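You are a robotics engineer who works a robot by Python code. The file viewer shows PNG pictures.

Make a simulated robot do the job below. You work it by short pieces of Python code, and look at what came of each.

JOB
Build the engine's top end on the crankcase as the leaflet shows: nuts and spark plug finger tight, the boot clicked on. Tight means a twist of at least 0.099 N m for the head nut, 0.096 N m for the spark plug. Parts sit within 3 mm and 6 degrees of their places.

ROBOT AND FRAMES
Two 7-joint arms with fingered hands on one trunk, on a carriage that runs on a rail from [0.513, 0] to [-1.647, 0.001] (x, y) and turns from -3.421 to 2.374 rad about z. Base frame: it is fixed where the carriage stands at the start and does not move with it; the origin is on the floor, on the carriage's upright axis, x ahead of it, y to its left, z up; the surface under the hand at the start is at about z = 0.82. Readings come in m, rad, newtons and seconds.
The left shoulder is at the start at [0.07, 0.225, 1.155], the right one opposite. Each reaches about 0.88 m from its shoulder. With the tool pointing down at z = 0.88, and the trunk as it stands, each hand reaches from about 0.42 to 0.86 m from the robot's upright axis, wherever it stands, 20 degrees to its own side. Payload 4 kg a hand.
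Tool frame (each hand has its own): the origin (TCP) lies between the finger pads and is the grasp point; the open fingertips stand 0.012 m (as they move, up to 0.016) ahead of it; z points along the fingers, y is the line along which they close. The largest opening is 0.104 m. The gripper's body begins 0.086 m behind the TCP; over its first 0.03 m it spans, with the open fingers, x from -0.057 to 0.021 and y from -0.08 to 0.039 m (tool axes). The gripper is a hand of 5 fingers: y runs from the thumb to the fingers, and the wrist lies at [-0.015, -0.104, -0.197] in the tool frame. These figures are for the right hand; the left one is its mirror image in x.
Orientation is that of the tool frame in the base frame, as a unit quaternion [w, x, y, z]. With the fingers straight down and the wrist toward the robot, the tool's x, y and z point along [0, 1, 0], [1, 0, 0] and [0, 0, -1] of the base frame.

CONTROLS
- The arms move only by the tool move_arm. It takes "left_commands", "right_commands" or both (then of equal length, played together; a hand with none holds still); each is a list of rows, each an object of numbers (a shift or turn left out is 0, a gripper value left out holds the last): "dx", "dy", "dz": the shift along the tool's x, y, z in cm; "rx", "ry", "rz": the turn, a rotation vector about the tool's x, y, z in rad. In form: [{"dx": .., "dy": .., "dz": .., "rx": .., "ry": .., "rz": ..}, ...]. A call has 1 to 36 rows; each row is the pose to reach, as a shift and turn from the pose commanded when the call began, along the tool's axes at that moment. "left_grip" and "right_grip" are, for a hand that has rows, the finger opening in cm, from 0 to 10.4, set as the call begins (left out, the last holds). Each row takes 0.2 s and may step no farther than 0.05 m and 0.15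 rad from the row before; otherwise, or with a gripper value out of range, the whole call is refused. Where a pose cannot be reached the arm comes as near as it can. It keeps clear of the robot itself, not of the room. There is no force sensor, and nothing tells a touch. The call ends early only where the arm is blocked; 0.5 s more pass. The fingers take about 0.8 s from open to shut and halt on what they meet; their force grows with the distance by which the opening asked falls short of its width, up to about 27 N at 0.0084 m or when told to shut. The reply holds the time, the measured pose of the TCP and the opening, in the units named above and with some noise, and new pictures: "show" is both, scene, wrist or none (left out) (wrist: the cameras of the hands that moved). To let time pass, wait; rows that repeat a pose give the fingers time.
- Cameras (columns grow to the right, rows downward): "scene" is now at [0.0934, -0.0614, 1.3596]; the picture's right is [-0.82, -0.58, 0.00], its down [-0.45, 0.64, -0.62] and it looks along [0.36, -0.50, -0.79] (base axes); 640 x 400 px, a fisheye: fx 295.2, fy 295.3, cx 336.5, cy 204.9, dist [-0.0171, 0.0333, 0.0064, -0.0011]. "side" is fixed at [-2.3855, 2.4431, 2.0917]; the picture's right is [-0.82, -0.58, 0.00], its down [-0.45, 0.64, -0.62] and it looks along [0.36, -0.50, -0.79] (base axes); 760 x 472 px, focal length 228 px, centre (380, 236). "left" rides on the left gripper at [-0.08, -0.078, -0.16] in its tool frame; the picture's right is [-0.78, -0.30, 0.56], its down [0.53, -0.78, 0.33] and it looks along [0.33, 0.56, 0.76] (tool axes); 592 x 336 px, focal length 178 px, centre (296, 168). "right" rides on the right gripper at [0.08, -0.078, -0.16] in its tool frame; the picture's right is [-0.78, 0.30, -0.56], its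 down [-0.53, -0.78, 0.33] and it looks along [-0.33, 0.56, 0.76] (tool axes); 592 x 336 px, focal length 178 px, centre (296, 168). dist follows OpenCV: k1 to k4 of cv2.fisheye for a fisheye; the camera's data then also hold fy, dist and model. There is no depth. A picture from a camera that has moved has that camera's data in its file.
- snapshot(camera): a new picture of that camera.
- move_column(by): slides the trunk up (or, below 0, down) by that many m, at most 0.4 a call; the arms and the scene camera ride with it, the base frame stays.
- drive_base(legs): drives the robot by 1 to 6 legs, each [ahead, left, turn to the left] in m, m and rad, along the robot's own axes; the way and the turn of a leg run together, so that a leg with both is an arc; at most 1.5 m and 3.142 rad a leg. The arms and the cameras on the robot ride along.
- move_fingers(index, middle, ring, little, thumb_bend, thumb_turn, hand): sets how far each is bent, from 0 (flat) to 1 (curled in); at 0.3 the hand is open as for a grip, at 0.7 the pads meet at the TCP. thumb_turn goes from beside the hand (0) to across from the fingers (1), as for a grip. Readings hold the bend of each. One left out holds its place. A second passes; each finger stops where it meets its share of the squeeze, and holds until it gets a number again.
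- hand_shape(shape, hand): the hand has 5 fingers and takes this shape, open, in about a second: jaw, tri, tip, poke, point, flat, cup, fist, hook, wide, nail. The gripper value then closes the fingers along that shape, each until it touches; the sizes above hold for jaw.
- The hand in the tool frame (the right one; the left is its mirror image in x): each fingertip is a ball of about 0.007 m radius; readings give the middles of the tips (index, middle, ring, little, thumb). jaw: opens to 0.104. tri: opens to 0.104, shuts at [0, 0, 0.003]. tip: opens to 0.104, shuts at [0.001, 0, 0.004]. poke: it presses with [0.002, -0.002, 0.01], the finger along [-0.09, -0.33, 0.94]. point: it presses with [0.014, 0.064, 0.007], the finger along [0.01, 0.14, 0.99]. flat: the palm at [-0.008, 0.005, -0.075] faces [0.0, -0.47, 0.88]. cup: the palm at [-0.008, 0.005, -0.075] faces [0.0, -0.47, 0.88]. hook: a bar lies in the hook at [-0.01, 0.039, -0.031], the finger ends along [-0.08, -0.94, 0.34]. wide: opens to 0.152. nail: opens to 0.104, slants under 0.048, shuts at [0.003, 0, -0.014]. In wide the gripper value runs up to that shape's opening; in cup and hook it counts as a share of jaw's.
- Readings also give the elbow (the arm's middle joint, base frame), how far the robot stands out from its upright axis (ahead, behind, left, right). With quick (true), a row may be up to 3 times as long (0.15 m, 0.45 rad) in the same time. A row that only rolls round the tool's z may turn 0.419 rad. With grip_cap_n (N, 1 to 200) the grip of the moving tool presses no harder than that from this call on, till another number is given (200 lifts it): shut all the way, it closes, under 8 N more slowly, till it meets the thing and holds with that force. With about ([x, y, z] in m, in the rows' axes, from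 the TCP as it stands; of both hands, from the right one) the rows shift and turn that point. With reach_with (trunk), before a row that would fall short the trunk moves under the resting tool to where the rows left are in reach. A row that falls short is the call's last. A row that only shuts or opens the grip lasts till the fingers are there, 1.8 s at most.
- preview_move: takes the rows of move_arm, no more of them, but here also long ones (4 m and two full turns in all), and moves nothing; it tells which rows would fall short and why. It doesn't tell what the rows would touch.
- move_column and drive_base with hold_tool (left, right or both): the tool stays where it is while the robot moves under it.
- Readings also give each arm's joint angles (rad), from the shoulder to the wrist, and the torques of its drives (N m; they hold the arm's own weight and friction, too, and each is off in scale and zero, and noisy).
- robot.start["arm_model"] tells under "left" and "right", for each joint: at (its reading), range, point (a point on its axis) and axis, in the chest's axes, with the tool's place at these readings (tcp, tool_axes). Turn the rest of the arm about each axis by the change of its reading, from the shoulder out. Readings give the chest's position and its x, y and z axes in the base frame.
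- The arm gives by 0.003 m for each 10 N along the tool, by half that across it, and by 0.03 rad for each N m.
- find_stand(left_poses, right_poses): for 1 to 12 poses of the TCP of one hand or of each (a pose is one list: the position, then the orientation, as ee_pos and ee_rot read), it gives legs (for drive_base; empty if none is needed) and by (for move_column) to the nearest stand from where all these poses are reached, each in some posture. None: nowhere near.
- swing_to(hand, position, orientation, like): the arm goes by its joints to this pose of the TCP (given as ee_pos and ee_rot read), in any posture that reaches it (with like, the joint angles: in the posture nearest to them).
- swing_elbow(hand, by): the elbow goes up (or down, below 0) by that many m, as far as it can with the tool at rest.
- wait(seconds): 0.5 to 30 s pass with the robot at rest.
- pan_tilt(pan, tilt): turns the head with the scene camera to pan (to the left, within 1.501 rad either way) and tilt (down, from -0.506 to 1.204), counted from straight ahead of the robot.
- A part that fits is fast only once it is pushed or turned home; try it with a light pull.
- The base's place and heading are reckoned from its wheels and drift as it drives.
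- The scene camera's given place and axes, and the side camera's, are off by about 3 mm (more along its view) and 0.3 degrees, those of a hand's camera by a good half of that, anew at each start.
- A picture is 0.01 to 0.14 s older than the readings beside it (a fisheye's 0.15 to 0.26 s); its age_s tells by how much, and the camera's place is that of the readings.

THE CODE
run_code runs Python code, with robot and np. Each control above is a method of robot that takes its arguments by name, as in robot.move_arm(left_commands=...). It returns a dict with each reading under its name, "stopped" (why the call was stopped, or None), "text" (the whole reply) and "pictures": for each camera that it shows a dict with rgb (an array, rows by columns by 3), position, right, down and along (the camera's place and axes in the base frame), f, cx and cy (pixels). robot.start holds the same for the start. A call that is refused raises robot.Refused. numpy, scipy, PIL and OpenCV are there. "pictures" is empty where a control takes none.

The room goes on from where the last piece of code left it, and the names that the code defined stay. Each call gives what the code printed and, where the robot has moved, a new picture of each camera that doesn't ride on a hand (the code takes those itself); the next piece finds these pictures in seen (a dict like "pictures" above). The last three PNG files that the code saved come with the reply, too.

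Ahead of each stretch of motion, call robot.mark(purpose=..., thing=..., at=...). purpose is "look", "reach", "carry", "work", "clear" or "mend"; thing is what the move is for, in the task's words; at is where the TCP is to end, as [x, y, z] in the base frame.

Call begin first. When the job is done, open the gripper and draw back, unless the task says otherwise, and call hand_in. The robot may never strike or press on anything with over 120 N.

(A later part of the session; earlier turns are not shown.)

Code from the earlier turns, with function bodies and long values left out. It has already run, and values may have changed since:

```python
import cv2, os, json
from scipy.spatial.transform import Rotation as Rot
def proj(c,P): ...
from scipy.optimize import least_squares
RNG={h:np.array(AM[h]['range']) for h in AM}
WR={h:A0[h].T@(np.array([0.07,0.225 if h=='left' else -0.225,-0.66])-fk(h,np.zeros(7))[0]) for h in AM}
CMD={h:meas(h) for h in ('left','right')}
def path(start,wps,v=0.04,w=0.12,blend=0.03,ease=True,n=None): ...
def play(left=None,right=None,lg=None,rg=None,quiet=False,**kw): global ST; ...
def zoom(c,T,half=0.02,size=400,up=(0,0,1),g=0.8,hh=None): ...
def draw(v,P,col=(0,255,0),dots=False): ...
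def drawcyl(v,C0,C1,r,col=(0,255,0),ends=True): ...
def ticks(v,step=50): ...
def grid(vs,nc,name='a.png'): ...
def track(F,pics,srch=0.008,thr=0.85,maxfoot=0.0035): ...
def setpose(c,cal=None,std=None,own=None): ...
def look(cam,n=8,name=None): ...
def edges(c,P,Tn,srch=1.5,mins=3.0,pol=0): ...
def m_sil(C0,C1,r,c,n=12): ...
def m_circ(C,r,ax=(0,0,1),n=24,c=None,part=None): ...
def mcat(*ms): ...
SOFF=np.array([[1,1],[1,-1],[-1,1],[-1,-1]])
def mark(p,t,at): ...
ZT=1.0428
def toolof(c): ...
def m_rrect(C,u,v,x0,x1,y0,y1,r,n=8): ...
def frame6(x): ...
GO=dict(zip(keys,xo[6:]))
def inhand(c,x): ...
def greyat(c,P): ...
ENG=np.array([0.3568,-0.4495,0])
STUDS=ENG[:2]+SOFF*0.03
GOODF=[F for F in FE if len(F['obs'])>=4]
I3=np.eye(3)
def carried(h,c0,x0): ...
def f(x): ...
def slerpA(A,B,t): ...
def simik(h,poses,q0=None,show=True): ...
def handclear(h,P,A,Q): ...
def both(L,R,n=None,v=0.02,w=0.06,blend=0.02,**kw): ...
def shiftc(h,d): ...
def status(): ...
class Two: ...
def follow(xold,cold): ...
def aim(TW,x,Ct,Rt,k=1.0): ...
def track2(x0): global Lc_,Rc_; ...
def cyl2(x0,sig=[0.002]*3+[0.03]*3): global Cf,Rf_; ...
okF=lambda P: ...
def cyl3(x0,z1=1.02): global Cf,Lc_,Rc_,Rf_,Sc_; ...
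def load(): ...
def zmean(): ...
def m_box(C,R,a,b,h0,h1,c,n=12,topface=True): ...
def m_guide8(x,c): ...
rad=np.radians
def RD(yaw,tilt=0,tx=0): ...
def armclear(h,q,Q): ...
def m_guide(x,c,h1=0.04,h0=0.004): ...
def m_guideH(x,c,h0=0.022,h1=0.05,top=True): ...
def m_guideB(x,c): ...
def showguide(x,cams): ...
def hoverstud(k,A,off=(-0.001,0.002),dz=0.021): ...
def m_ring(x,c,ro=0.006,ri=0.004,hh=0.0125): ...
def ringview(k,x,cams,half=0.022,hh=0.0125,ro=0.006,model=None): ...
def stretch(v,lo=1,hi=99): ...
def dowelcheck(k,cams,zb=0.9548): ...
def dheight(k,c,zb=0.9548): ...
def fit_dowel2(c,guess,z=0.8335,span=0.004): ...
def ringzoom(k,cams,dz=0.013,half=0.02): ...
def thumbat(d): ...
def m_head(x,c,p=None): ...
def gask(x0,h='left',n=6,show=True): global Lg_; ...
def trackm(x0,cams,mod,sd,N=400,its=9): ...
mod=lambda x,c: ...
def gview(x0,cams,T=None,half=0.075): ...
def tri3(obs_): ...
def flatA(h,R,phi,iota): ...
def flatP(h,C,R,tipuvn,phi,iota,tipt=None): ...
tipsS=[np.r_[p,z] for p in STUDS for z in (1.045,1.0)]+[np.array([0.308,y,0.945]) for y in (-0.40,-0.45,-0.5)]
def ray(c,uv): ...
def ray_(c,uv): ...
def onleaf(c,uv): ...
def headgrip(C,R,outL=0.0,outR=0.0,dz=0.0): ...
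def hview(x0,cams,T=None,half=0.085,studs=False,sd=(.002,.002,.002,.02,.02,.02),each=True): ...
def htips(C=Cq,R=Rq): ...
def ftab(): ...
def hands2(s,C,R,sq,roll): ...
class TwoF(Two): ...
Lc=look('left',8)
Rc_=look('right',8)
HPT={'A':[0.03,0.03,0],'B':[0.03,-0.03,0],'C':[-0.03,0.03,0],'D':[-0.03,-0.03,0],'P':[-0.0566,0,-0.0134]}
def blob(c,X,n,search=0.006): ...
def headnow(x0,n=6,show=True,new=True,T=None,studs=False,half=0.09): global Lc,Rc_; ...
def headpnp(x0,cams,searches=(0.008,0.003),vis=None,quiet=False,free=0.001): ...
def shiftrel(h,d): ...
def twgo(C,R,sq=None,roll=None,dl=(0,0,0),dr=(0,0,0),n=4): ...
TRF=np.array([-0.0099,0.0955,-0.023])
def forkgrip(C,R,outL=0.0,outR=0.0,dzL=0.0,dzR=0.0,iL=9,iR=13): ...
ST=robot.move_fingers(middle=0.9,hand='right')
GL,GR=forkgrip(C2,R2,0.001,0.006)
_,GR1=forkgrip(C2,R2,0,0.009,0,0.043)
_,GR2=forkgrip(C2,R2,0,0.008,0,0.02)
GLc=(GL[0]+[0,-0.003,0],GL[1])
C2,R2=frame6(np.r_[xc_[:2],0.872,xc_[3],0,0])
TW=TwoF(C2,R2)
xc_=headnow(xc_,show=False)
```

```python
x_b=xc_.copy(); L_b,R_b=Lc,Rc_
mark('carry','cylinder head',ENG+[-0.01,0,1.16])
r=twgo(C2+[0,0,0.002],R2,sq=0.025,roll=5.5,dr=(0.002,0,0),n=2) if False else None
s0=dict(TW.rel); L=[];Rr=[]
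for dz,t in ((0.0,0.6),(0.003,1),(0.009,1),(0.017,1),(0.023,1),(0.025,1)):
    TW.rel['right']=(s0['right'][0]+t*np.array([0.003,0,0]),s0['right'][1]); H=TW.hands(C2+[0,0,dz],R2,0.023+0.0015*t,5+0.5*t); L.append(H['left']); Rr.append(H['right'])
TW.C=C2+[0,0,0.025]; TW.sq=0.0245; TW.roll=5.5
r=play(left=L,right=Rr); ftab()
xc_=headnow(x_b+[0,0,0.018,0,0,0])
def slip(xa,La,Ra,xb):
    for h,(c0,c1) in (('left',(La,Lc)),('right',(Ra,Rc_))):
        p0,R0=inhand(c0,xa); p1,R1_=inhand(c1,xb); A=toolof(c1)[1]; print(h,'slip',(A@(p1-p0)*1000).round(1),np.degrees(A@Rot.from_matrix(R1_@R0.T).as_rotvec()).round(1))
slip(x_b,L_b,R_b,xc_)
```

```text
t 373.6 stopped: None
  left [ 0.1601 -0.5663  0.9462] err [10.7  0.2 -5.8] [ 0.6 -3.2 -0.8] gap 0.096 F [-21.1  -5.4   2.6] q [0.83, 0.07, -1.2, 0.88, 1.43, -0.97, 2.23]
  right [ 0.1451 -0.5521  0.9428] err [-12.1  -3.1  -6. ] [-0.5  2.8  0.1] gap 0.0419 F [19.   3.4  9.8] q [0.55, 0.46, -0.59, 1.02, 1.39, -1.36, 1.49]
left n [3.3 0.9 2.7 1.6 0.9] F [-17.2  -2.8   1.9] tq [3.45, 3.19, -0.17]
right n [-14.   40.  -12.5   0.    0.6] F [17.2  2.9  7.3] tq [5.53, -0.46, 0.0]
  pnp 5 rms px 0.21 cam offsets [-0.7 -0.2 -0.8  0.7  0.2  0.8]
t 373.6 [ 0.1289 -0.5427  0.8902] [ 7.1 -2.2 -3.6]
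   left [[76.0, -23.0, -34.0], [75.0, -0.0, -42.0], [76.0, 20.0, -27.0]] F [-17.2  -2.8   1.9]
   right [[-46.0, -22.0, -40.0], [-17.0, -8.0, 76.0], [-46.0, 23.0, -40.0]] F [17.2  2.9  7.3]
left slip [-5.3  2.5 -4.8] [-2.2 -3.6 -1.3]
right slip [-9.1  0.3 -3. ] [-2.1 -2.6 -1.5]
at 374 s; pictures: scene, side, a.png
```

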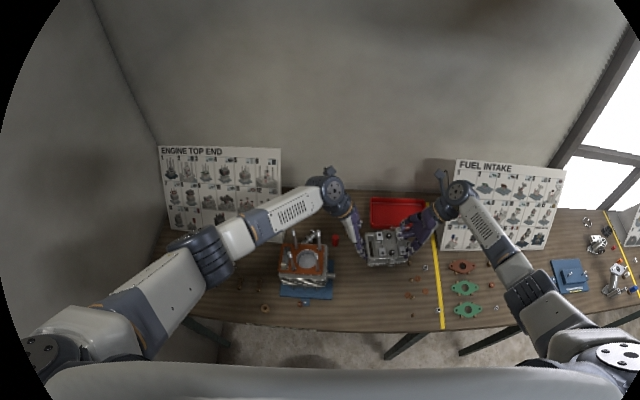

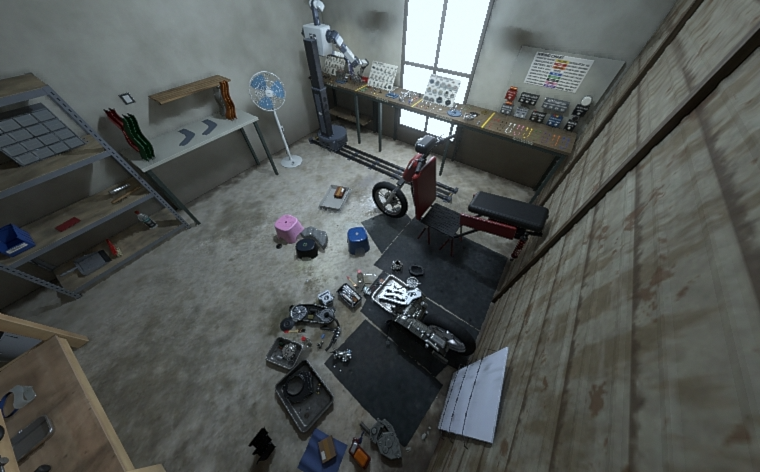

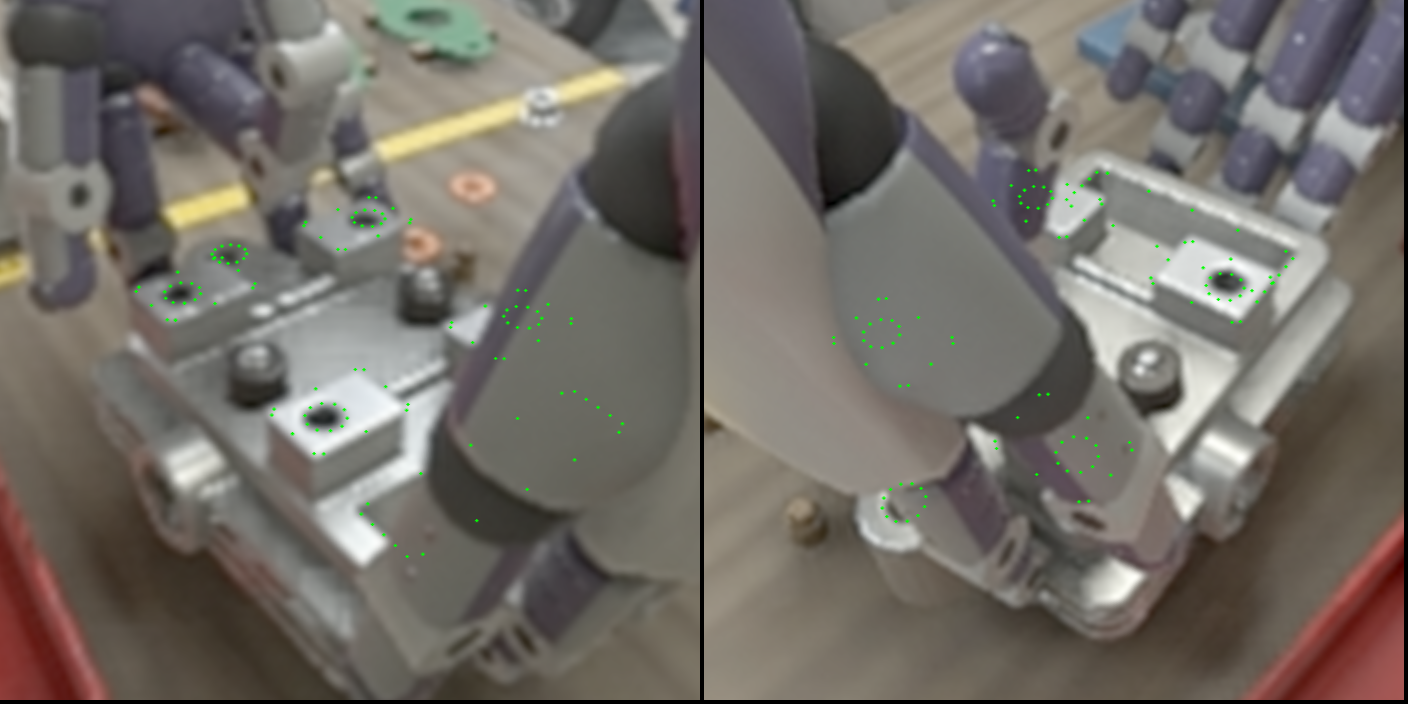

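```python
Ct,Rt=aim(TW,xc_,ENG+[0,0,1.112],I3)
C,R=frame6(xc_); Q=Rt@TW.R.T
Ct=ENG+[0,0,1.112]+Q@(TW.C-C)
w1=np.r_[TW.C[:2]+[0.012,0.02],Ct[2]-0.03]; w2=np.r_[TW.C[:2]+[0.075,0.05],Ct[2]+0.012]; w3=Ct+[-0.04,-0.005,0.01]
wps=[(w1,slerpA(TW.R,Rt,0.6)),(w2,slerpA(TW.R,Rt,0.9)),(w3,Rt),(Ct,Rt)]
ps=path((TW.C,TW.R),wps,0.002,0.5,0.035,ease=False); s=np.r_[0,np.cumsum([np.linalg.norm(b[0]-a[0]) for a,b in zip(ps[:-1],ps[1:])])]
N=19; w=np.ones(N); w[:2]=[0.35,0.7]; w[-3:]=[0.8,0.5,0.25]; u=np.cumsum(w)/w.sum()*s[-1]
ps=[ps[min(len(ps)-1,np.searchsorted(s,x-1e-9))] for x in u]; ps[-1]=(Ct,Rt); print(s[-1],s[-1]/w.sum())
HH=[TW.hands(c,r_,TW.sq,TW.roll) for c,r_ in ps]; pl=[h['left'] for h in HH]; pr=[h['right'] for h in HH]
ol=simik('left',pl); or_=simik('right',pr)
off=TW.R.T@(C-TW.C); Rrel=TW.R.T@R
for i,(c,r_) in enumerate(ps):
    Ch_,Rh_=c+r_@off,r_@Rrel; corners=Ch_+np.array([[u_,v_,-0.051] for u_ in (-0.05,0.08) for v_ in (-0.05,0.05)])@Rh_.T
    print(i,Ch_.round(3),'front x %.3f bottom %.3f'%(corners[:,0].max(),corners[:,2].min()),'L clear %.3f'%min(armclear('left',ol[i,:7],Q_) for Q_ in tipsS))
print(RNG['left'].T)
```

```text
0.42455606024204173 0.025575666279641068
[[ 0.816   0.088  -1.1797  0.9407  1.4472 -0.9538  2.2379  0.5178 -0.3153  1.197 ]
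 [ 0.8517  0.1517 -1.1785  1.0954  1.4409 -1.0116  2.3438  0.5396 -0.3214  1.2072]
 [ 0.8987  0.2043 -1.1641  1.231   1.4529 -1.0793  2.437   0.5578 -0.329   1.2212]
 [ 0.9533  0.2427 -1.1395  1.3389  1.4819 -1.1502  2.515   0.5712 -0.3377  1.2378]
 [ 0.9884  0.3155 -1.1028  1.4606  1.5322 -1.2187  2.5653  0.5957 -0.3388  1.2513]
 [ 0.9822  0.437  -1.0579  1.5931  1.5975 -1.2704  2.5693  0.6348 -0.3256  1.2577]
 [ 0.948   0.5668 -1.0153  1.6924  1.6576 -1.2984  2.5332  0.6741 -0.3029  1.2606]
 [ 0.8994  0.6994 -0.9715  1.7624  1.7206 -1.3163  2.4657  0.7111 -0.2739  1.2651]
 [ 0.8518  0.8079 -0.934   1.7872  1.7788 -1.3302  2.3783  0.7385 -0.2472  1.2713]
 [ 0.8321  0.8454 -0.9211  1.7836  1.8001 -1.3352  2.3355  0.7473 -0.2372  1.2738]] [ 0.8321  0.8454 -0.9211  1.7836  1.8001 -1.3352  2.3355  0.7473 -0.2372  1.2738]
[[ 0.5295  0.4652 -0.5739  1.089   1.4215 -1.3734  1.5358 -0.0892 -0.2555  1.1665]
 [ 0.5166  0.5216 -0.5584  1.2663  1.4248 -1.4116  1.6888 -0.1069 -0.2487  1.172 ]
 [ 0.5239  0.5712 -0.5376  1.4284  1.4359 -1.4595  1.8461 -0.122  -0.247   1.1806]
 [ 0.5529  0.6091 -0.5143  1.5636  1.4561 -1.5147  1.9984 -0.1331 -0.2509  1.1915]
 [ 0.5876  0.6123 -0.5108  1.696   1.4555 -1.5519  2.1745 -0.1338 -0.2586  1.1979]
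 [ 0.615   0.565  -0.5473  1.8117  1.4075 -1.5581  2.3569 -0.1192 -0.2691  1.1953]
 [ 0.6338  0.4868 -0.6105  1.871   1.3304 -1.546   2.4881 -0.0944 -0.2796  1.1877]
 [ 0.648   0.3921 -0.6868  1.8906  1.2381 -1.5269  2.59   -0.0634 -0.289   1.1795]
 [ 0.6599  0.3002 -0.7566  1.8683  1.1547 -1.5037  2.6524 -0.0323 -0.296   1.1736]
 [ 0.6637  0.2628 -0.7835  1.8455  1.1231 -1.4898  2.6654 -0.0195 -0.2981  1.1717]] [ 0.6637  0.2628 -0.7835  1.8455  1.1231 -1.4898  2.6654 -0.0195 -0.2981  1.1717]
0 [ 0.13  -0.541  0.902] front x 0.218 bottom 0.846 L clear 0.038
1 [ 0.131 -0.539  0.92 ] front x 0.218 bottom 0.864 L clear 0.042
2 [ 0.132 -0.537  0.946] front x 0.219 bottom 0.891 L clear 0.050
3 [ 0.134 -0.534  0.971] front x 0.220 bottom 0.917 L clear 0.060
4 [ 0.135 -0.531  0.995] front x 0.221 bottom 0.941 L clear 0.074
5 [ 0.137 -0.528  1.021] front x 0.222 bottom 0.967 L clear 0.081
6 [ 0.138 -0.526  1.047] front x 0.223 bottom 0.993 L clear 0.088
7 [ 0.145 -0.521  1.071] front x 0.229 bottom 1.018 L clear 0.095
8 [ 0.158 -0.513  1.091] front x 0.241 bottom 1.039 L clear 0.099
9 [ 0.177 -0.504  1.106] front x 0.259 bottom 1.054 L clear 0.101
10 [ 0.199 -0.494  1.117] front x 0.281 bottom 1.065 L clear 0.104
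11 [ 0.222 -0.486  1.122] front x 0.303 bottom 1.071 L clear 0.107
12 [ 0.246 -0.477  1.123] front x 0.327 bottom 1.072 L clear 0.109
13 [ 0.271 -0.469  1.123] front x 0.351 bottom 1.072 L clear 0.104
14 [ 0.296 -0.462  1.122] front x 0.376 bottom 1.071 L clear 0.104
15 [ 0.32  -0.456  1.119] front x 0.400 bottom 1.068 L clear 0.107
16 [ 0.34  -0.452  1.116] front x 0.420 bottom 1.065 L clear 0.110
17 [ 0.351 -0.45   1.113] front x 0.431 bottom 1.062 L clear 0.111
18 [ 0.357 -0.45   1.112] front x 0.437 bottom 1.061 L clear 0.113
[[-1.1519 -0.4014 -2.5656  0.0349 -2.8623 -2.0071 -3.002 ]
 [ 2.9671  2.5656  2.5656  2.5133  2.8623  2.0071  3.002 ]]
at 374 s; pictures: none, as the robot has not moved
```

```python
x_b=xc_.copy(); L_b,R_b=Lc,Rc_
r=play(left=pl,right=pr); TW.C,TW.R=Ct,Rt
Lc=look('left',12); Rc_=look('right',12); S=look('scene',6); ftab()
xc_=headnow(carried('left',L_b,x_b),new=False,half=0.13,studs=True,T=ENG+[0,0,1.06]); slip(x_b,L_b,R_b,xc_)
grid([zoom(S,ENG+[0,0,1.04],0.15,700)],1,'b.png')
```

```text
t 378.0 stopped: None
  left [ 0.3873 -0.479   1.1675] err [ 9.6 -0.6 -3.9] [-0.1 -3.6 -0.6] gap 0.0 F [-24.7  -3.    4.9] q [0.87, 0.86, -0.95, 1.78, 1.78, -1.37, 2.35]
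  right [ 0.3766 -0.4633  1.1618] err [-10.9  -1.4  -6.7] [0.1 3.3 0.1] gap 0.0364 F [24.7 -1.9  8. ] q [0.69, 0.29, -0.8, 1.84, 1.13, -1.52, 2.68]
left n [1.3 0.9 3.8 1.6 0.9] F [-19.7  -0.2   2.8] tq [4.32, 4.1, -0.05]
right n [-10.1  40.  -13.6   1.3   0.6] F [20.1 -0.5  5.7] tq [2.63, 5.53, -0.05]
Traceback (most recent call last):
  File "code231", line 4, in <module>
    xc_=headnow(carried('left',L_b,x_b),new=False,half=0.13,studs=True,T=ENG+[0,0,1.06]); slip(x_b,L_b,R_b,xc_)
  File "code219", line 28, in headnow
    x=headpnp(x0,[Lc,Rc_]); print('t',ST['t'],x[:3],np.degrees(x[3:]).round(1)); C,R=frame6(x)
  File "code220", line 13, in headpnp
    so=least_squares(ff,np.r_[x,np.zeros(3*len(cams))],x_scale=0.001); x=so.x[:6]
  File "code220", line 12, in ff
    return np.r_[np.concatenate([proj(cams[i],C+R@p+o[i])-uv for i,uv,p,_,_ in ob])/0.15,(y[:6]-x0)/[.02,.02,.02,.2,.2,.2],y[6:]/free]
                 ~~~~~~~~~~~~~~^^^^^^^^^^^^^^^^^^^^^^^^^^^^^^^^^^^^^^^^^^^^^^^^^^^^
ValueError: need at least one array to concatenate
at 379 s; pictures: scene, side
```

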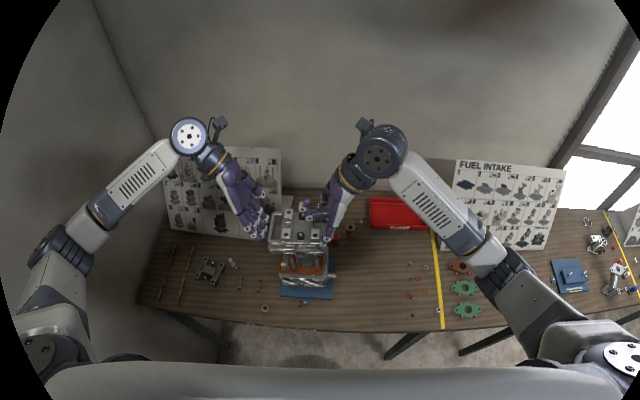

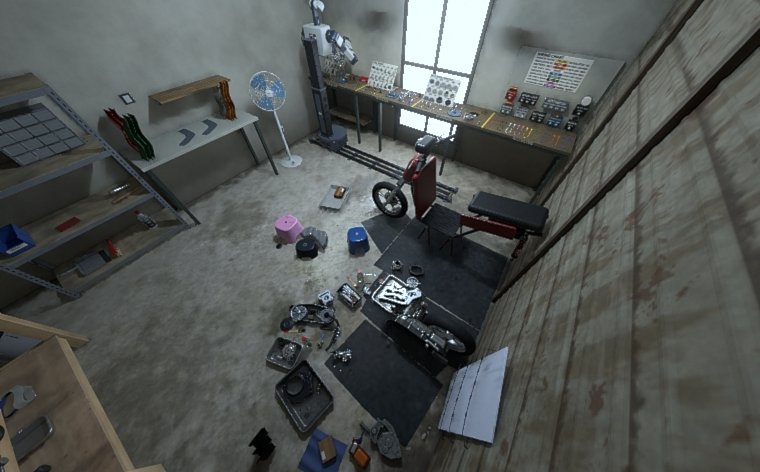

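```python
x0=carried('left',L_b,x_b); print(x0)
vs=[zoom(c,ENG+[0,0,1.07],0.11,620,g=0.6) for c in (Lc,Rc_,S)]
for v,c in zip(vs,(Lc,Rc_,S)):
    draw(v,m_head(x0,c)[0],dots=True); ticks(v,100)
    for p in STUDS: drawcyl(v,[*p,0.965],[*p,ZT],0.004,(255,255,0),ends=False)
grid(vs,3); VS=vs
```

```text
[ 0.3582 -0.4516  1.1139  0.0054 -0.006  -0.0056]
at 379 s; pictures: a.png
```

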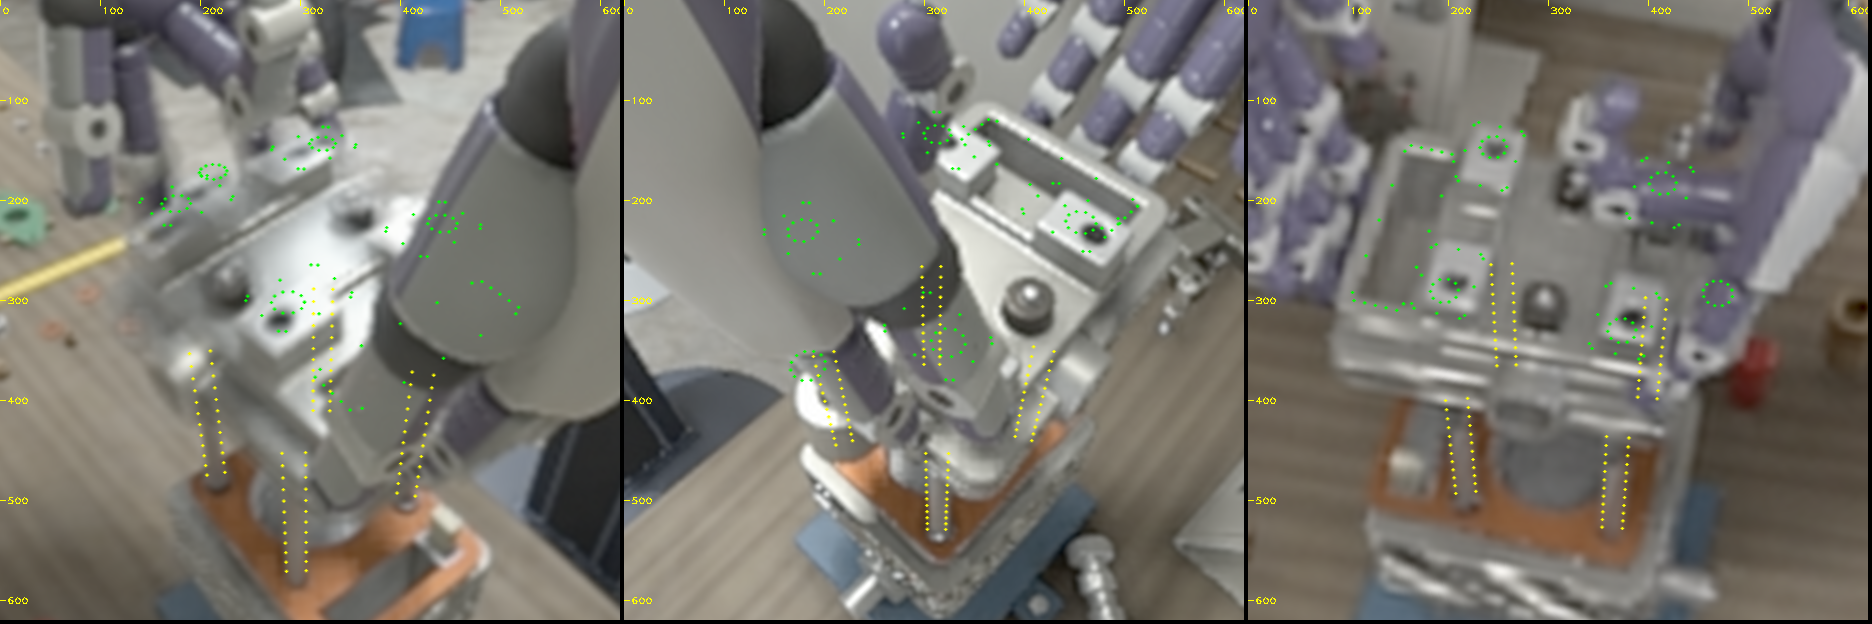

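```python
Lo,Ro=Lc,Rc_
Lc=look('left',3); Rc_=look('right',3); S=look('scene',2)
vs=[zoom(c,ENG+[0,0,1.07],0.11,620,g=0.6) for c in (Lc,Rc_,S)]
for v in vs: ticks(v,100)
grid(vs,3); VS=vs
```

```text
at 379 s; pictures: a.png
```

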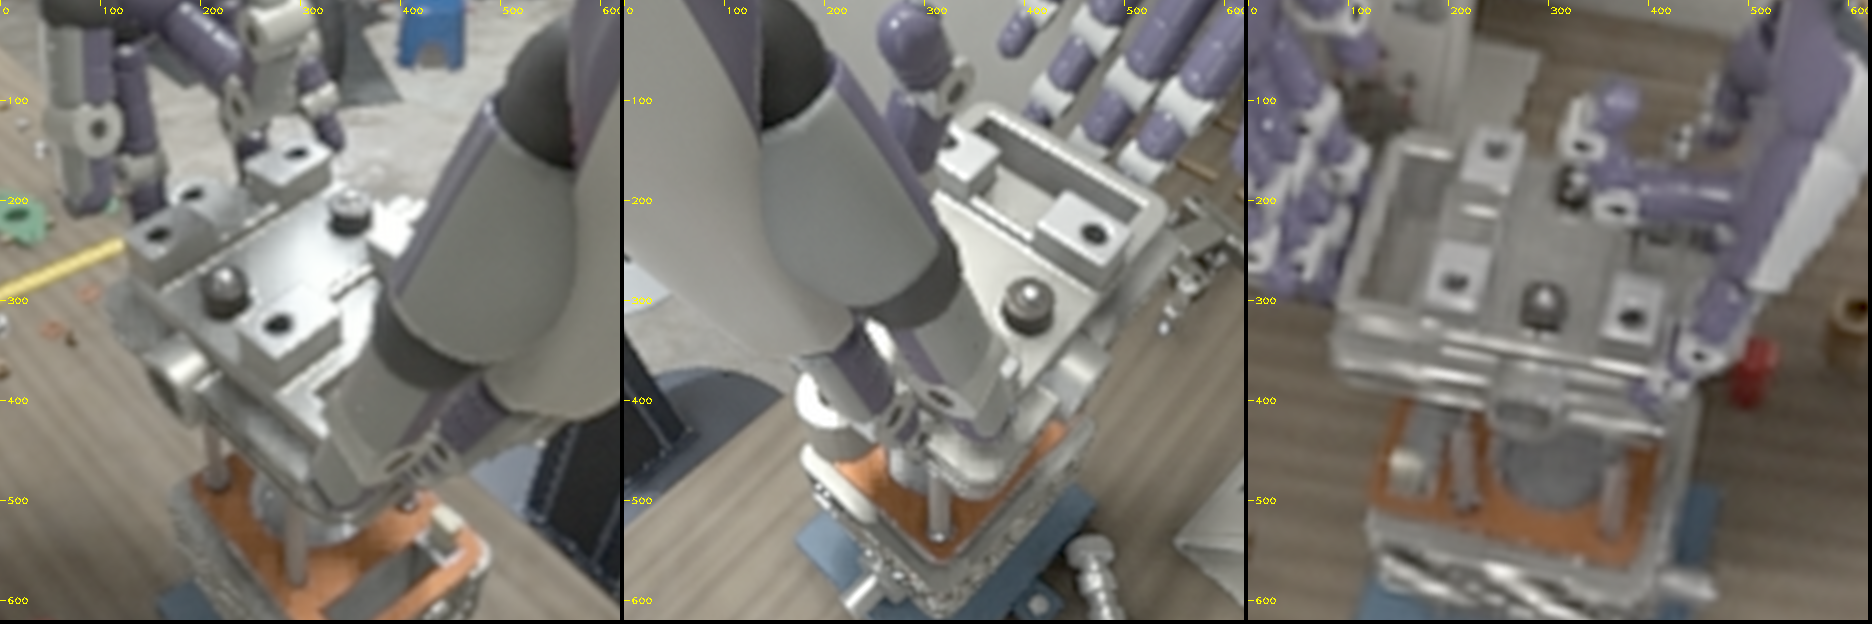

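```python
ob=[(VS[0],(278,323),'B'),(VS[0],(158,235),'D'),(VS[0],(297,153),'C'),(VS[0],(192,194),'P'),(VS[1],(470,233),'B'),(VS[1],(328,143),'A'),(VS[2],(209,284),'A'),(VS[2],(247,149),'B'),(VS[2],(384,317),'C')]
def f_(y):
    C,R=frame6(y); return np.concatenate([proj(v,C+R@HPT[k])-uv for v,uv,k in ob])
so=least_squares(f_,x0); print(so.x[:3],np.degrees(so.x[3:]).round(1),so.fun.round(0))
VIS={'left':'BCDP','right':'B','scene':'ABC'}
xc_=headpnp(so.x,[Lc,Rc_,S],searches=(0.004,0.002)); print(xc_[:3],np.degrees(xc_[3:]).round(1)); htips(*frame6(xc_)); slip(x_b,L_b,R_b,xc_)
```

```text
[ 0.358  -0.4582  1.1101] [ 4.   3.9 -2.3] [ 0.  1.  1. -2.  2.  3.  2.  0. -1.  4. -9.  2. -2. -3. -3. -5.  1. -3.]
  pnp 8 rms px 0.20 cam offsets [-0.9 -0.3 -0.1  1.1 -0.1  0.9 -0.2  0.4 -0.8]
[ 0.3577 -0.4577  1.1098] [ 4.1  5.5 -2.6]
left [[73.7, -24.7, -32.5], [72.5, -0.7, -40.8], [74.3, 21.5, -27.7], [84.7, 40.0, -3.0], [85.3, -56.3, 8.6]] [0.0, 0.0, 0.02, 0.0, 0.7, 0.0] F [-24.7  -3.    4.9]
right [[-45.7, -23.6, -32.5], [-11.7, 8.5, 77.4], [-46.7, 21.4, -38.7], [-34.9, 52.9, -11.7], [-43.2, -42.4, 15.2]] [0.0, 0.9, 0.0, 0.0, 0.73, 0.06] F [24.7 -1.9  8. ]
left slip [ 1.1 -9.5 -5.2] [ 5.6 -2.4  3.9]
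right slip [ 0.7 -8.2 -1.2] [ 5.  -3.3  4.1]
at 379 s; pictures: none, as the robot has not moved
```

```python
xG=np.r_[ENG[:2]+[0.0004,0.00015],0.956,rad(0.3),0,0]
def hidden(c,P,x,lo=(-0.072,-0.058,-0.054),hi=(0.074,0.058,0.003)):
    C,R=frame6(x); o=R.T@(c['position']-C); d=(P-C)@R-o
    t0=(np.array(lo)-o)/d; t1=(np.array(hi)-o)/d; a=np.minimum(t0,t1).max(1); b=np.maximum(t0,t1).min(1); return (a<b)&(a<1)&(b>0)
def orange(c,P):
    uv=proj(c,P).astype(np.float32); v=cv2.remap(np.asarray(c['rgb'],np.float32),uv[None,:,0],uv[None,:,1],cv2.INTER_LINEAR)[0]; return (v[:,0]>1.35*v[:,2])&(v[:,0]>1.2*v[:,1])
def anchor2(c,x,show=True,z1=1.02):
    c['own']=np.zeros(6); setpose(c); Ps=[];uvs=[]
    for F in GOODF:
        if okF(F['P']) or hidden(c,F['P'][None],x)[0]: continue
        ob=track(F,[c],srch=0.004,thr=0.88,maxfoot=0.004)
        if len(ob)==2: Ps.append(F['P']); uvs.append(ob[1][1])
    Ps=np.array(Ps).reshape(-1,3); uvs=np.array(uvs).reshape(-1,2); sig=np.array([.0012]*3+[.003]*3)
    out=[]; C,R=frame6(xG); u,v,n=R.T
    for P,T in (m_rrect(C,u,v,GO['x0'],GO['x1'],-GO['w'],GO['w'],0.007,24),m_circ(C,GO['rb'],n,48),m_rrect(C,u,v,GO['s0'],GO['s1'],-GO['sw'],GO['sw'],0.002,12)):
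        N=np.cross(T,n); N/=np.linalg.norm(N,axis=1)[:,None]; m=(orange(c,P+0.003*N)^orange(c,P-0.003*N))&~hidden(c,P,x); out.append((P[m],T[m]))
    ng=sum(len(o[0]) for o in out)
    for k in range(4):
        P,T=m_sil([*STUDS[k],0.964],[*STUDS[k],z1],0.004,c,24); m=~hidden(c,P,x)&np.tile(greyat(c,np.array([[*STUDS[k],z] for z in np.linspace(0.964,z1,24)])),2); out.append((P[m],T[m]))
    SP,ST_=mcat(*out); own=np.zeros(6)
    for sr in (2.0,1.4,1.1):
        e=edges(c,SP,ST_,sr)
        def f(y):
            setpose(c,own=y); r=[]
            if len(Ps): r.append(((proj(c,Ps)-uvs)/0.3).ravel())
            if len(e): r.append(((proj(c,SP[e[:,0].astype(int)])-e[:,1:3])*e[:,3:5]).sum(1)/0.4)
            r=np.concatenate(r) if r else np.zeros(0)
            return np.r_[np.sign(r)*np.sqrt(2*np.log1p(r*r/2)),y/sig]
        own=least_squares(f,own,x_scale=sig).x; c['own']=own; setpose(c)
    c['SP']=SP
    if show: print('  anchor',c['name'],len(Ps),ng,len(e),(own*1000).round(1))
def headfix(x0,cams,show=True):
    for c in cams: anchor2(c,x0)
    x=headpnp(x0,cams,searches=(0.005,0.002),free=0.0007); C,R=frame6(x)
    print('head',((x[:3]-ENG)*1000).round(1),np.degrees(x[3:]).round(1),'bottom holes vs tips',[((C+R@[i*0.03,j*0.03,-0.051]-np.r_[STUDS[k],1.045])*1000).round(1).tolist() for k,(i,j) in enumerate(SOFF)])
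    if show:
        vs=[zoom(c,np.r_[ENG[:2],0.5*(x[2]+0.985)],0.11,620,g=0.6) for c in cams]
        for v,c in zip(vs,cams): draw(v,m_head(x,c)[0],dots=True); draw(v,c['SP'],(255,255,0),dots=True)
        grid(vs,len(vs))
    return x
xc_=headfix(xc_,[Lc,Rc_,S])
```

```text
anchor L399 0 78 76 [-0.2  0.5 -0.9 -1.4  0.1 -3.9]
Traceback (most recent call last):
  File "code235", line 41, in <module>
    xc_=headfix(xc_,[Lc,Rc_,S])
  File "code235", line 33, in headfix
    for c in cams: anchor2(c,x0)
                   ~~~~~~~^^^^^^
  File "code235", line 22, in anchor2
    e=edges(c,SP,ST_,sr)
  File "code23", line 15, in edges
    prof=prof+cv2.remap(rgb,G[...,0],G[...,1],cv2.INTER_CUBIC)/3
              ~~~~~~~~~^^^^^^^^^^^^^^^^^^^^^^^^^^^^^^^^^^^^^^^
cv2.error: OpenCV(4.12.0) /io/opencv/modules/imgproc/src/imgwarp.cpp:1703: error: (-215:Assertion failed) !_map1.empty() in function 'remap'
at 379 s; pictures: none, as the robot has not moved
```

```python
def hidbox(c,P,x,lo,hi):
    C,R=frame6(x); o=R.T@(c['position']-C); d=(P-C)@R-o
    t0=(np.array(lo)-o)/d; t1=(np.array(hi)-o)/d; a=np.minimum(t0,t1).max(1); b=np.maximum(t0,t1).min(1); return (a<b)&(a<1)&(b>0)
def hidden(c,P,x):
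    return hidbox(c,P,x,(-0.05,-0.051,-0.048),(0.072,0.051,-0.024))|hidbox(c,P,x,(-0.043,-0.043,-0.052),(0.072,0.043,0.001))|hidbox(c,P,x,(-0.07,-0.014,-0.041),(0,0.014,-0.012))|hidbox(c,P,x,(-0.014,-0.057,-0.046),(0.014,0.057,-0.016))
xc_=headfix(xc_,[Lc,Rc_,S])
```

```text
anchor L399 0 90 88 [ 0.2  0.3 -0.5 -1.7  0.9 -4.2]
  anchor R400 0 41 40 [-0.7  0.3 -0.4  0.2  1.6  2.4]
  anchor S401 21 81 79 [-0.3 -1.7 -0.2  1.6 -0.3  0. ]
  pnp 8 rms px 0.20 cam offsets [-0.2  0.1 -0.3  0.5  0.2  0.5 -0.3 -0.4 -0.2]
head [   0.6   -7.8 1109.4] [ 4.   5.5 -2.6] bottom holes vs tips [[0.6, -1.1, 18.0], [4.9, -0.6, 12.5], [0.8, -5.1, 14.9], [5.1, -4.7, 9.4]]
at 379 s; pictures: a.png
```

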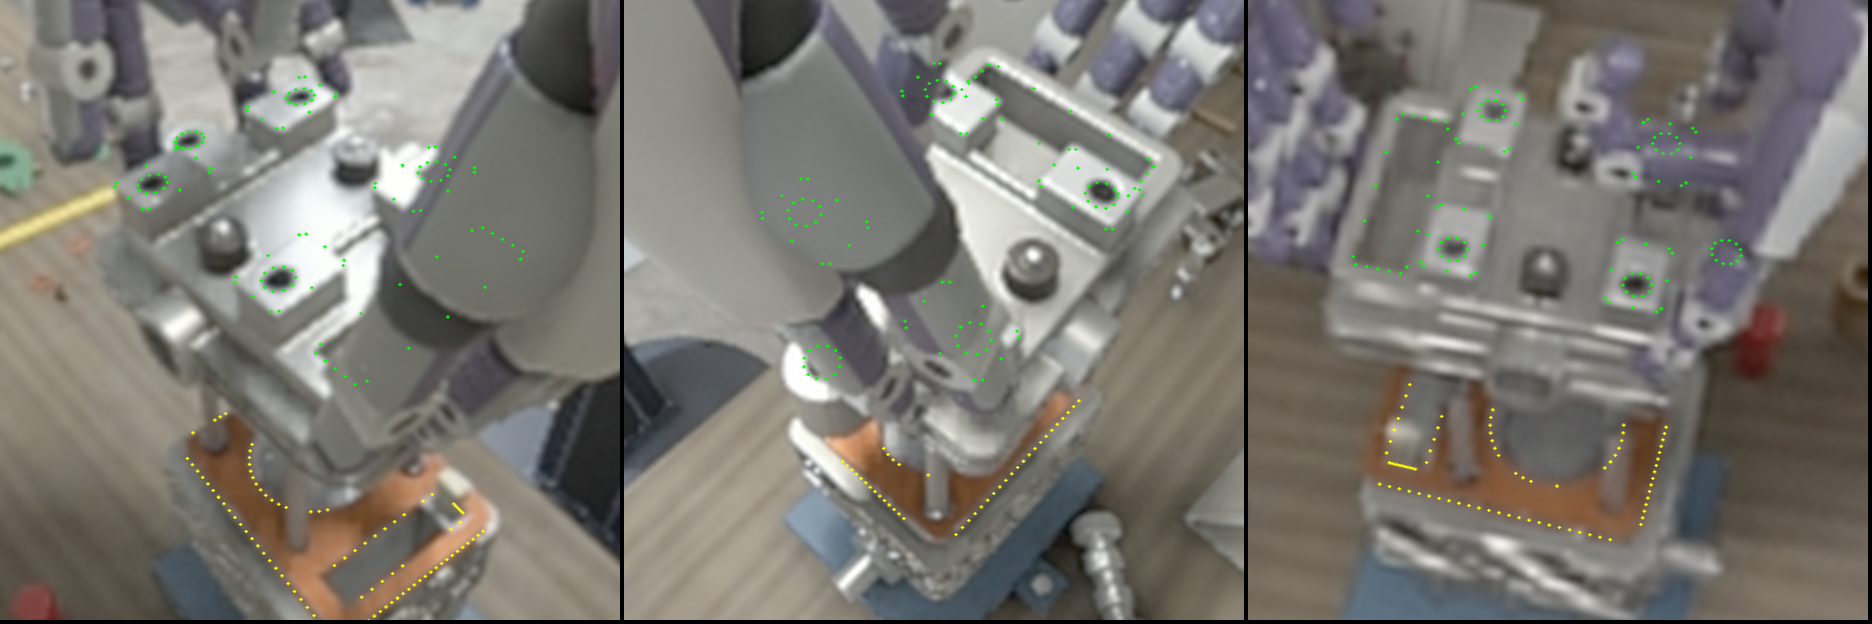

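```python
def headto(x,Ct,Rt,n=4,k=1.0):
    C,R=frame6(x); Q=Rot.from_rotvec(k*Rot.from_matrix(Rt@R.T).as_rotvec()).as_matrix()
    return twgo(np.asarray(Ct)+Q@(TW.C-C),Q@TW.R,n=n)
def shots(n=3):
    global Lc,Rc_,S
    S=look('scene',2); S=look('scene',n); Lc=look('left',n); Rc_=look('right',n); return [Lc,Rc_,S]
r=headto(xc_,ENG+[0,0,1.103],I3,n=5); cams=shots(); ftab()
xc_=headfix(np.r_[ENG[:2],1.103,0,0,0],cams); htips(*frame6(xc_))
```

```text
t 380.7 stopped: None
  left [ 0.3886 -0.4671  1.1626] err [ 9.8 -0.9 -3.2] [ 0.1 -3.6 -0.3] gap 0.0959 F [-23.2  -1.8   6.5] q [0.81, 0.88, -0.93, 1.81, 1.78, -1.32, 2.21]
  right [ 0.3798 -0.4542  1.1556] err [-9.7 -3.4 -5.2] [0.2 3.1 0.3] gap 0.0434 F [22.9 -1.5  6.8] q [0.67, 0.3, -0.87, 1.94, 0.97, -1.49, 2.78]
left n [2.2 0.9 1.4 1.6 0.9] F [-18.5  -0.2   4.1] tq [4.33, 3.72, -0.17]
right n [-14.4  40.  -14.5   1.3   0.6] F [18.7 -0.3  4.7] tq [2.05, 5.38, -0.01]
  anchor L404 0 107 103 [-0.7  0.6 -1.6 -2.4  1.1 -8.2]
  anchor R405 17 32 31 [ 0.6 -1.2 -1.3  2.   1.8 -2.8]
  anchor S403 22 62 62 [-0.1 -1.4 -0.1  1.5 -0.3  0.4]
  pnp 8 rms px 0.31 cam offsets [-0.2  0.8 -0.6  0.5 -0.3  0.3 -0.3 -0.5  0.3]
head [  -2.2    5.7 1101.7] [-5.   2.7 -1.3] bottom holes vs tips [[1.4, 5.4, 7.9], [-3.8, 5.7, 4.9], [1.6, 10.6, 6.7], [-3.5, 10.9, 3.8]]
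left [[77.8, -21.3, -28.7], [75.1, 1.8, -38.7], [77.0, 21.5, -28.7], [84.2, 42.6, -3.5], [93.6, -52.7, 11.9]] [0.01, 0.0, 0.0, 0.0, 0.7, 0.0] F [-23.2  -1.8   6.5]
right [[-43.1, -26.0, -31.5], [-6.2, 3.2, 79.7], [-45.8, 19.0, -36.6], [-35.3, 41.2, -9.4], [-33.5, -53.6, 20.8]] [0.0, 0.9, 0.0, 0.0, 0.73, 0.06] F [22.9 -1.5  6.8]
at 381 s; pictures: scene, side, a.png
```

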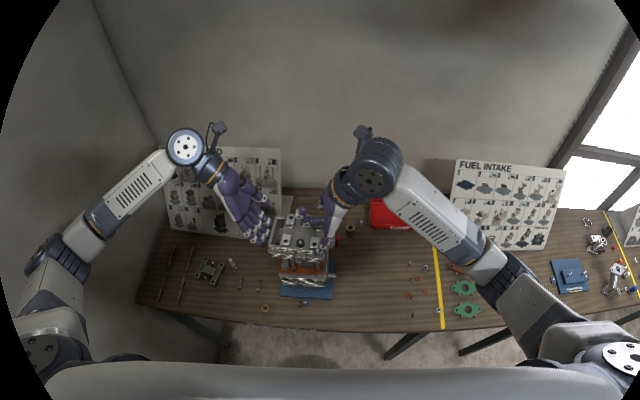

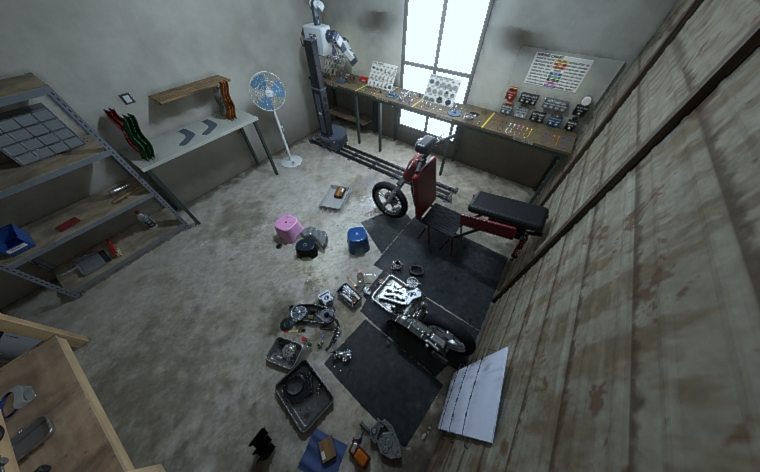

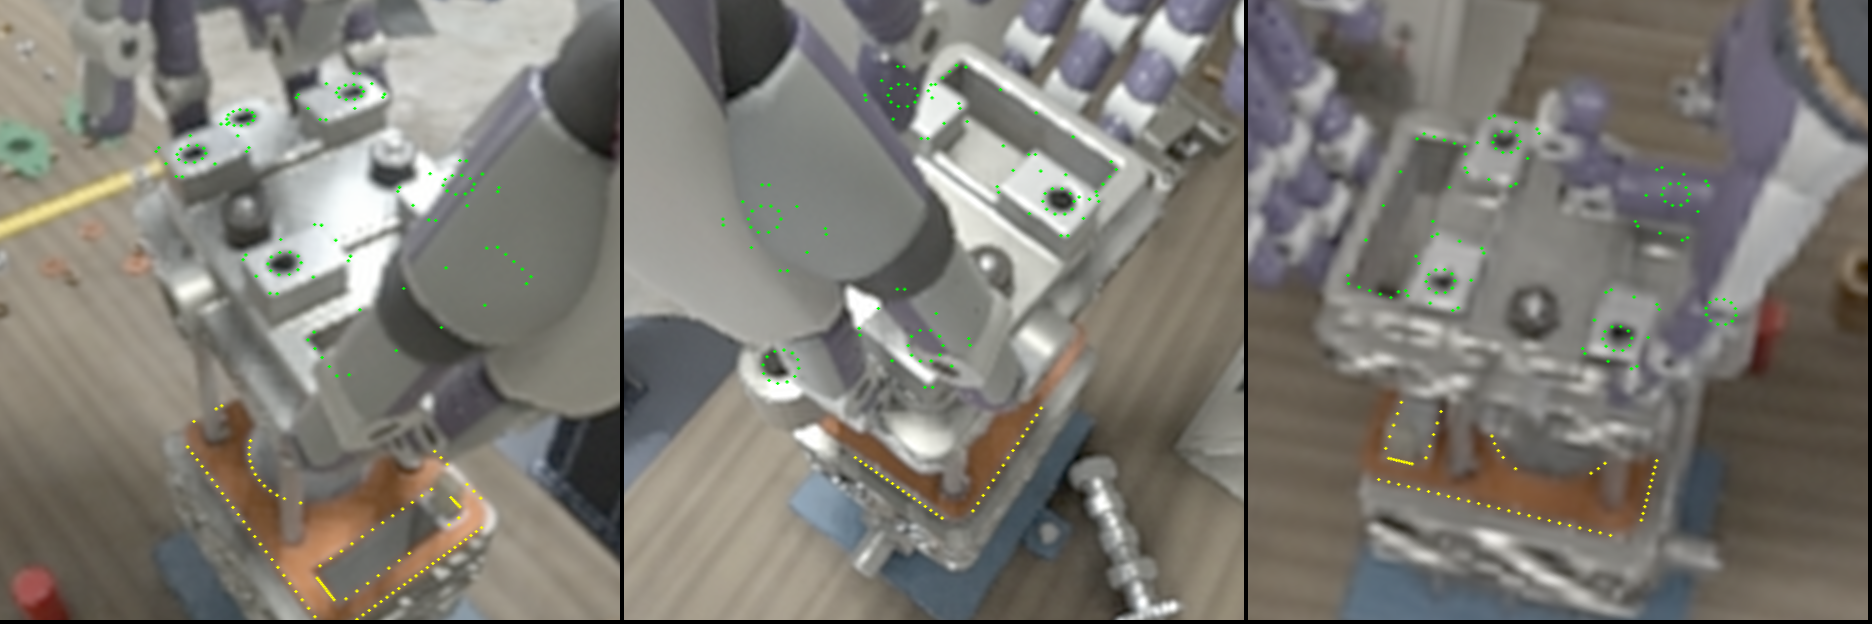

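```python
print(ST['right_fingertips'],ST['left_fingertips'])
r=headto(xc_,ENG+[0,0,1.102],I3,n=5); cams=shots(); ftab(); print(ST['right_fingertips'],ST['left_fingertips'])
xc_=headfix(np.r_[ENG[:2],1.102,0,0,0],cams); htips(*frame6(xc_))
```

```text
[[0.0083, 0.1054, -0.0377], [-0.0082, -0.0142, -0.0399], [-0.0371, 0.1062, -0.0374], [-0.056, 0.0749, -0.0362], [0.0412, 0.0562, -0.047]] [[-0.0104, 0.0951, -0.0244], [0.012, 0.1059, -0.0201], [0.0323, 0.0977, -0.0239], [0.0548, 0.0756, -0.0355], [-0.0395, 0.0559, -0.0468]]
t 382.5 stopped: None
  left [ 0.3946 -0.4674  1.1636] err [10.6 -0.9 -2.9] [-0.2 -3.5 -0.2] gap 0.0 F [-24.3  -2.2   6.2] q [0.75, 0.94, -0.9, 1.88, 1.74, -1.2, 2.25]
  right [ 0.3839 -0.4543  1.156 ] err [-9.4 -3.7 -4.5] [ 0.2  3.2 -0.2] gap 0.0412 F [22.4 -1.3  7.6] q [0.7, 0.3, -0.89, 1.92, 0.99, -1.5, 2.69]
left n [3.5 1.5 2.  1.6 0.9] F [-19.3  -0.1   3.8] tq [4.34, 3.79, -0.1]
right n [-16.   40.  -14.6   0.8   0.6] F [18.2 -0.6  5.9] tq [1.86, 5.34, -0.09]
[[0.0148, 0.1061, -0.0391], [-0.0082, -0.0142, -0.0399], [-0.0298, 0.1068, -0.0372], [-0.055, 0.0767, -0.0358], [0.0412, 0.0562, -0.047]] [[-0.0112, 0.0943, -0.0233], [0.0097, 0.1061, -0.0193], [0.0331, 0.0972, -0.0235], [0.0548, 0.0756, -0.0355], [-0.0395, 0.0559, -0.0468]]
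  anchor L408 1 86 89 [-1.   0.1 -0.4 -0.1  1.1 -0.9]
  anchor R409 24 14 13 [ 0.9 -1.4 -1.5  0.9  2.  -0.2]
  anchor S407 24 68 67 [ 0.3 -1.4  0.   1.6  0.   0.4]
  pnp 6 rms px 0.12 cam offsets [-0.3 -0.2  0.3  0.7 -0.3  0.4 -0.4  0.5 -0.7]
head [   0.7   -8.3 1100.8] [ 2.8 -0.8 -1.8] bottom holes vs tips [[0.8, -7.6, 5.3], [3.8, -7.5, 6.2], [0.9, -10.6, 3.4], [3.9, -10.5, 4.3]]
left [[74.8, -18.8, -29.1], [73.3, 3.0, -39.9], [77.0, 25.6, -29.0], [86.5, 45.4, -4.5], [91.5, -50.4, 10.2]] [0.0, 0.0, 0.0, 0.0, 0.7, 0.0] F [-24.3  -2.2   6.2]
right [[-47.2, -20.1, -28.4], [-3.6, 11.4, 81.7], [-46.0, 24.3, -33.0], [-33.7, 51.6, -7.5], [-35.9, -42.7, 22.7]] [0.0, 0.9, 0.0, 0.0, 0.73, 0.06] F [22.4 -1.3  7.6]
at 383 s; pictures: scene, side, a.png
```

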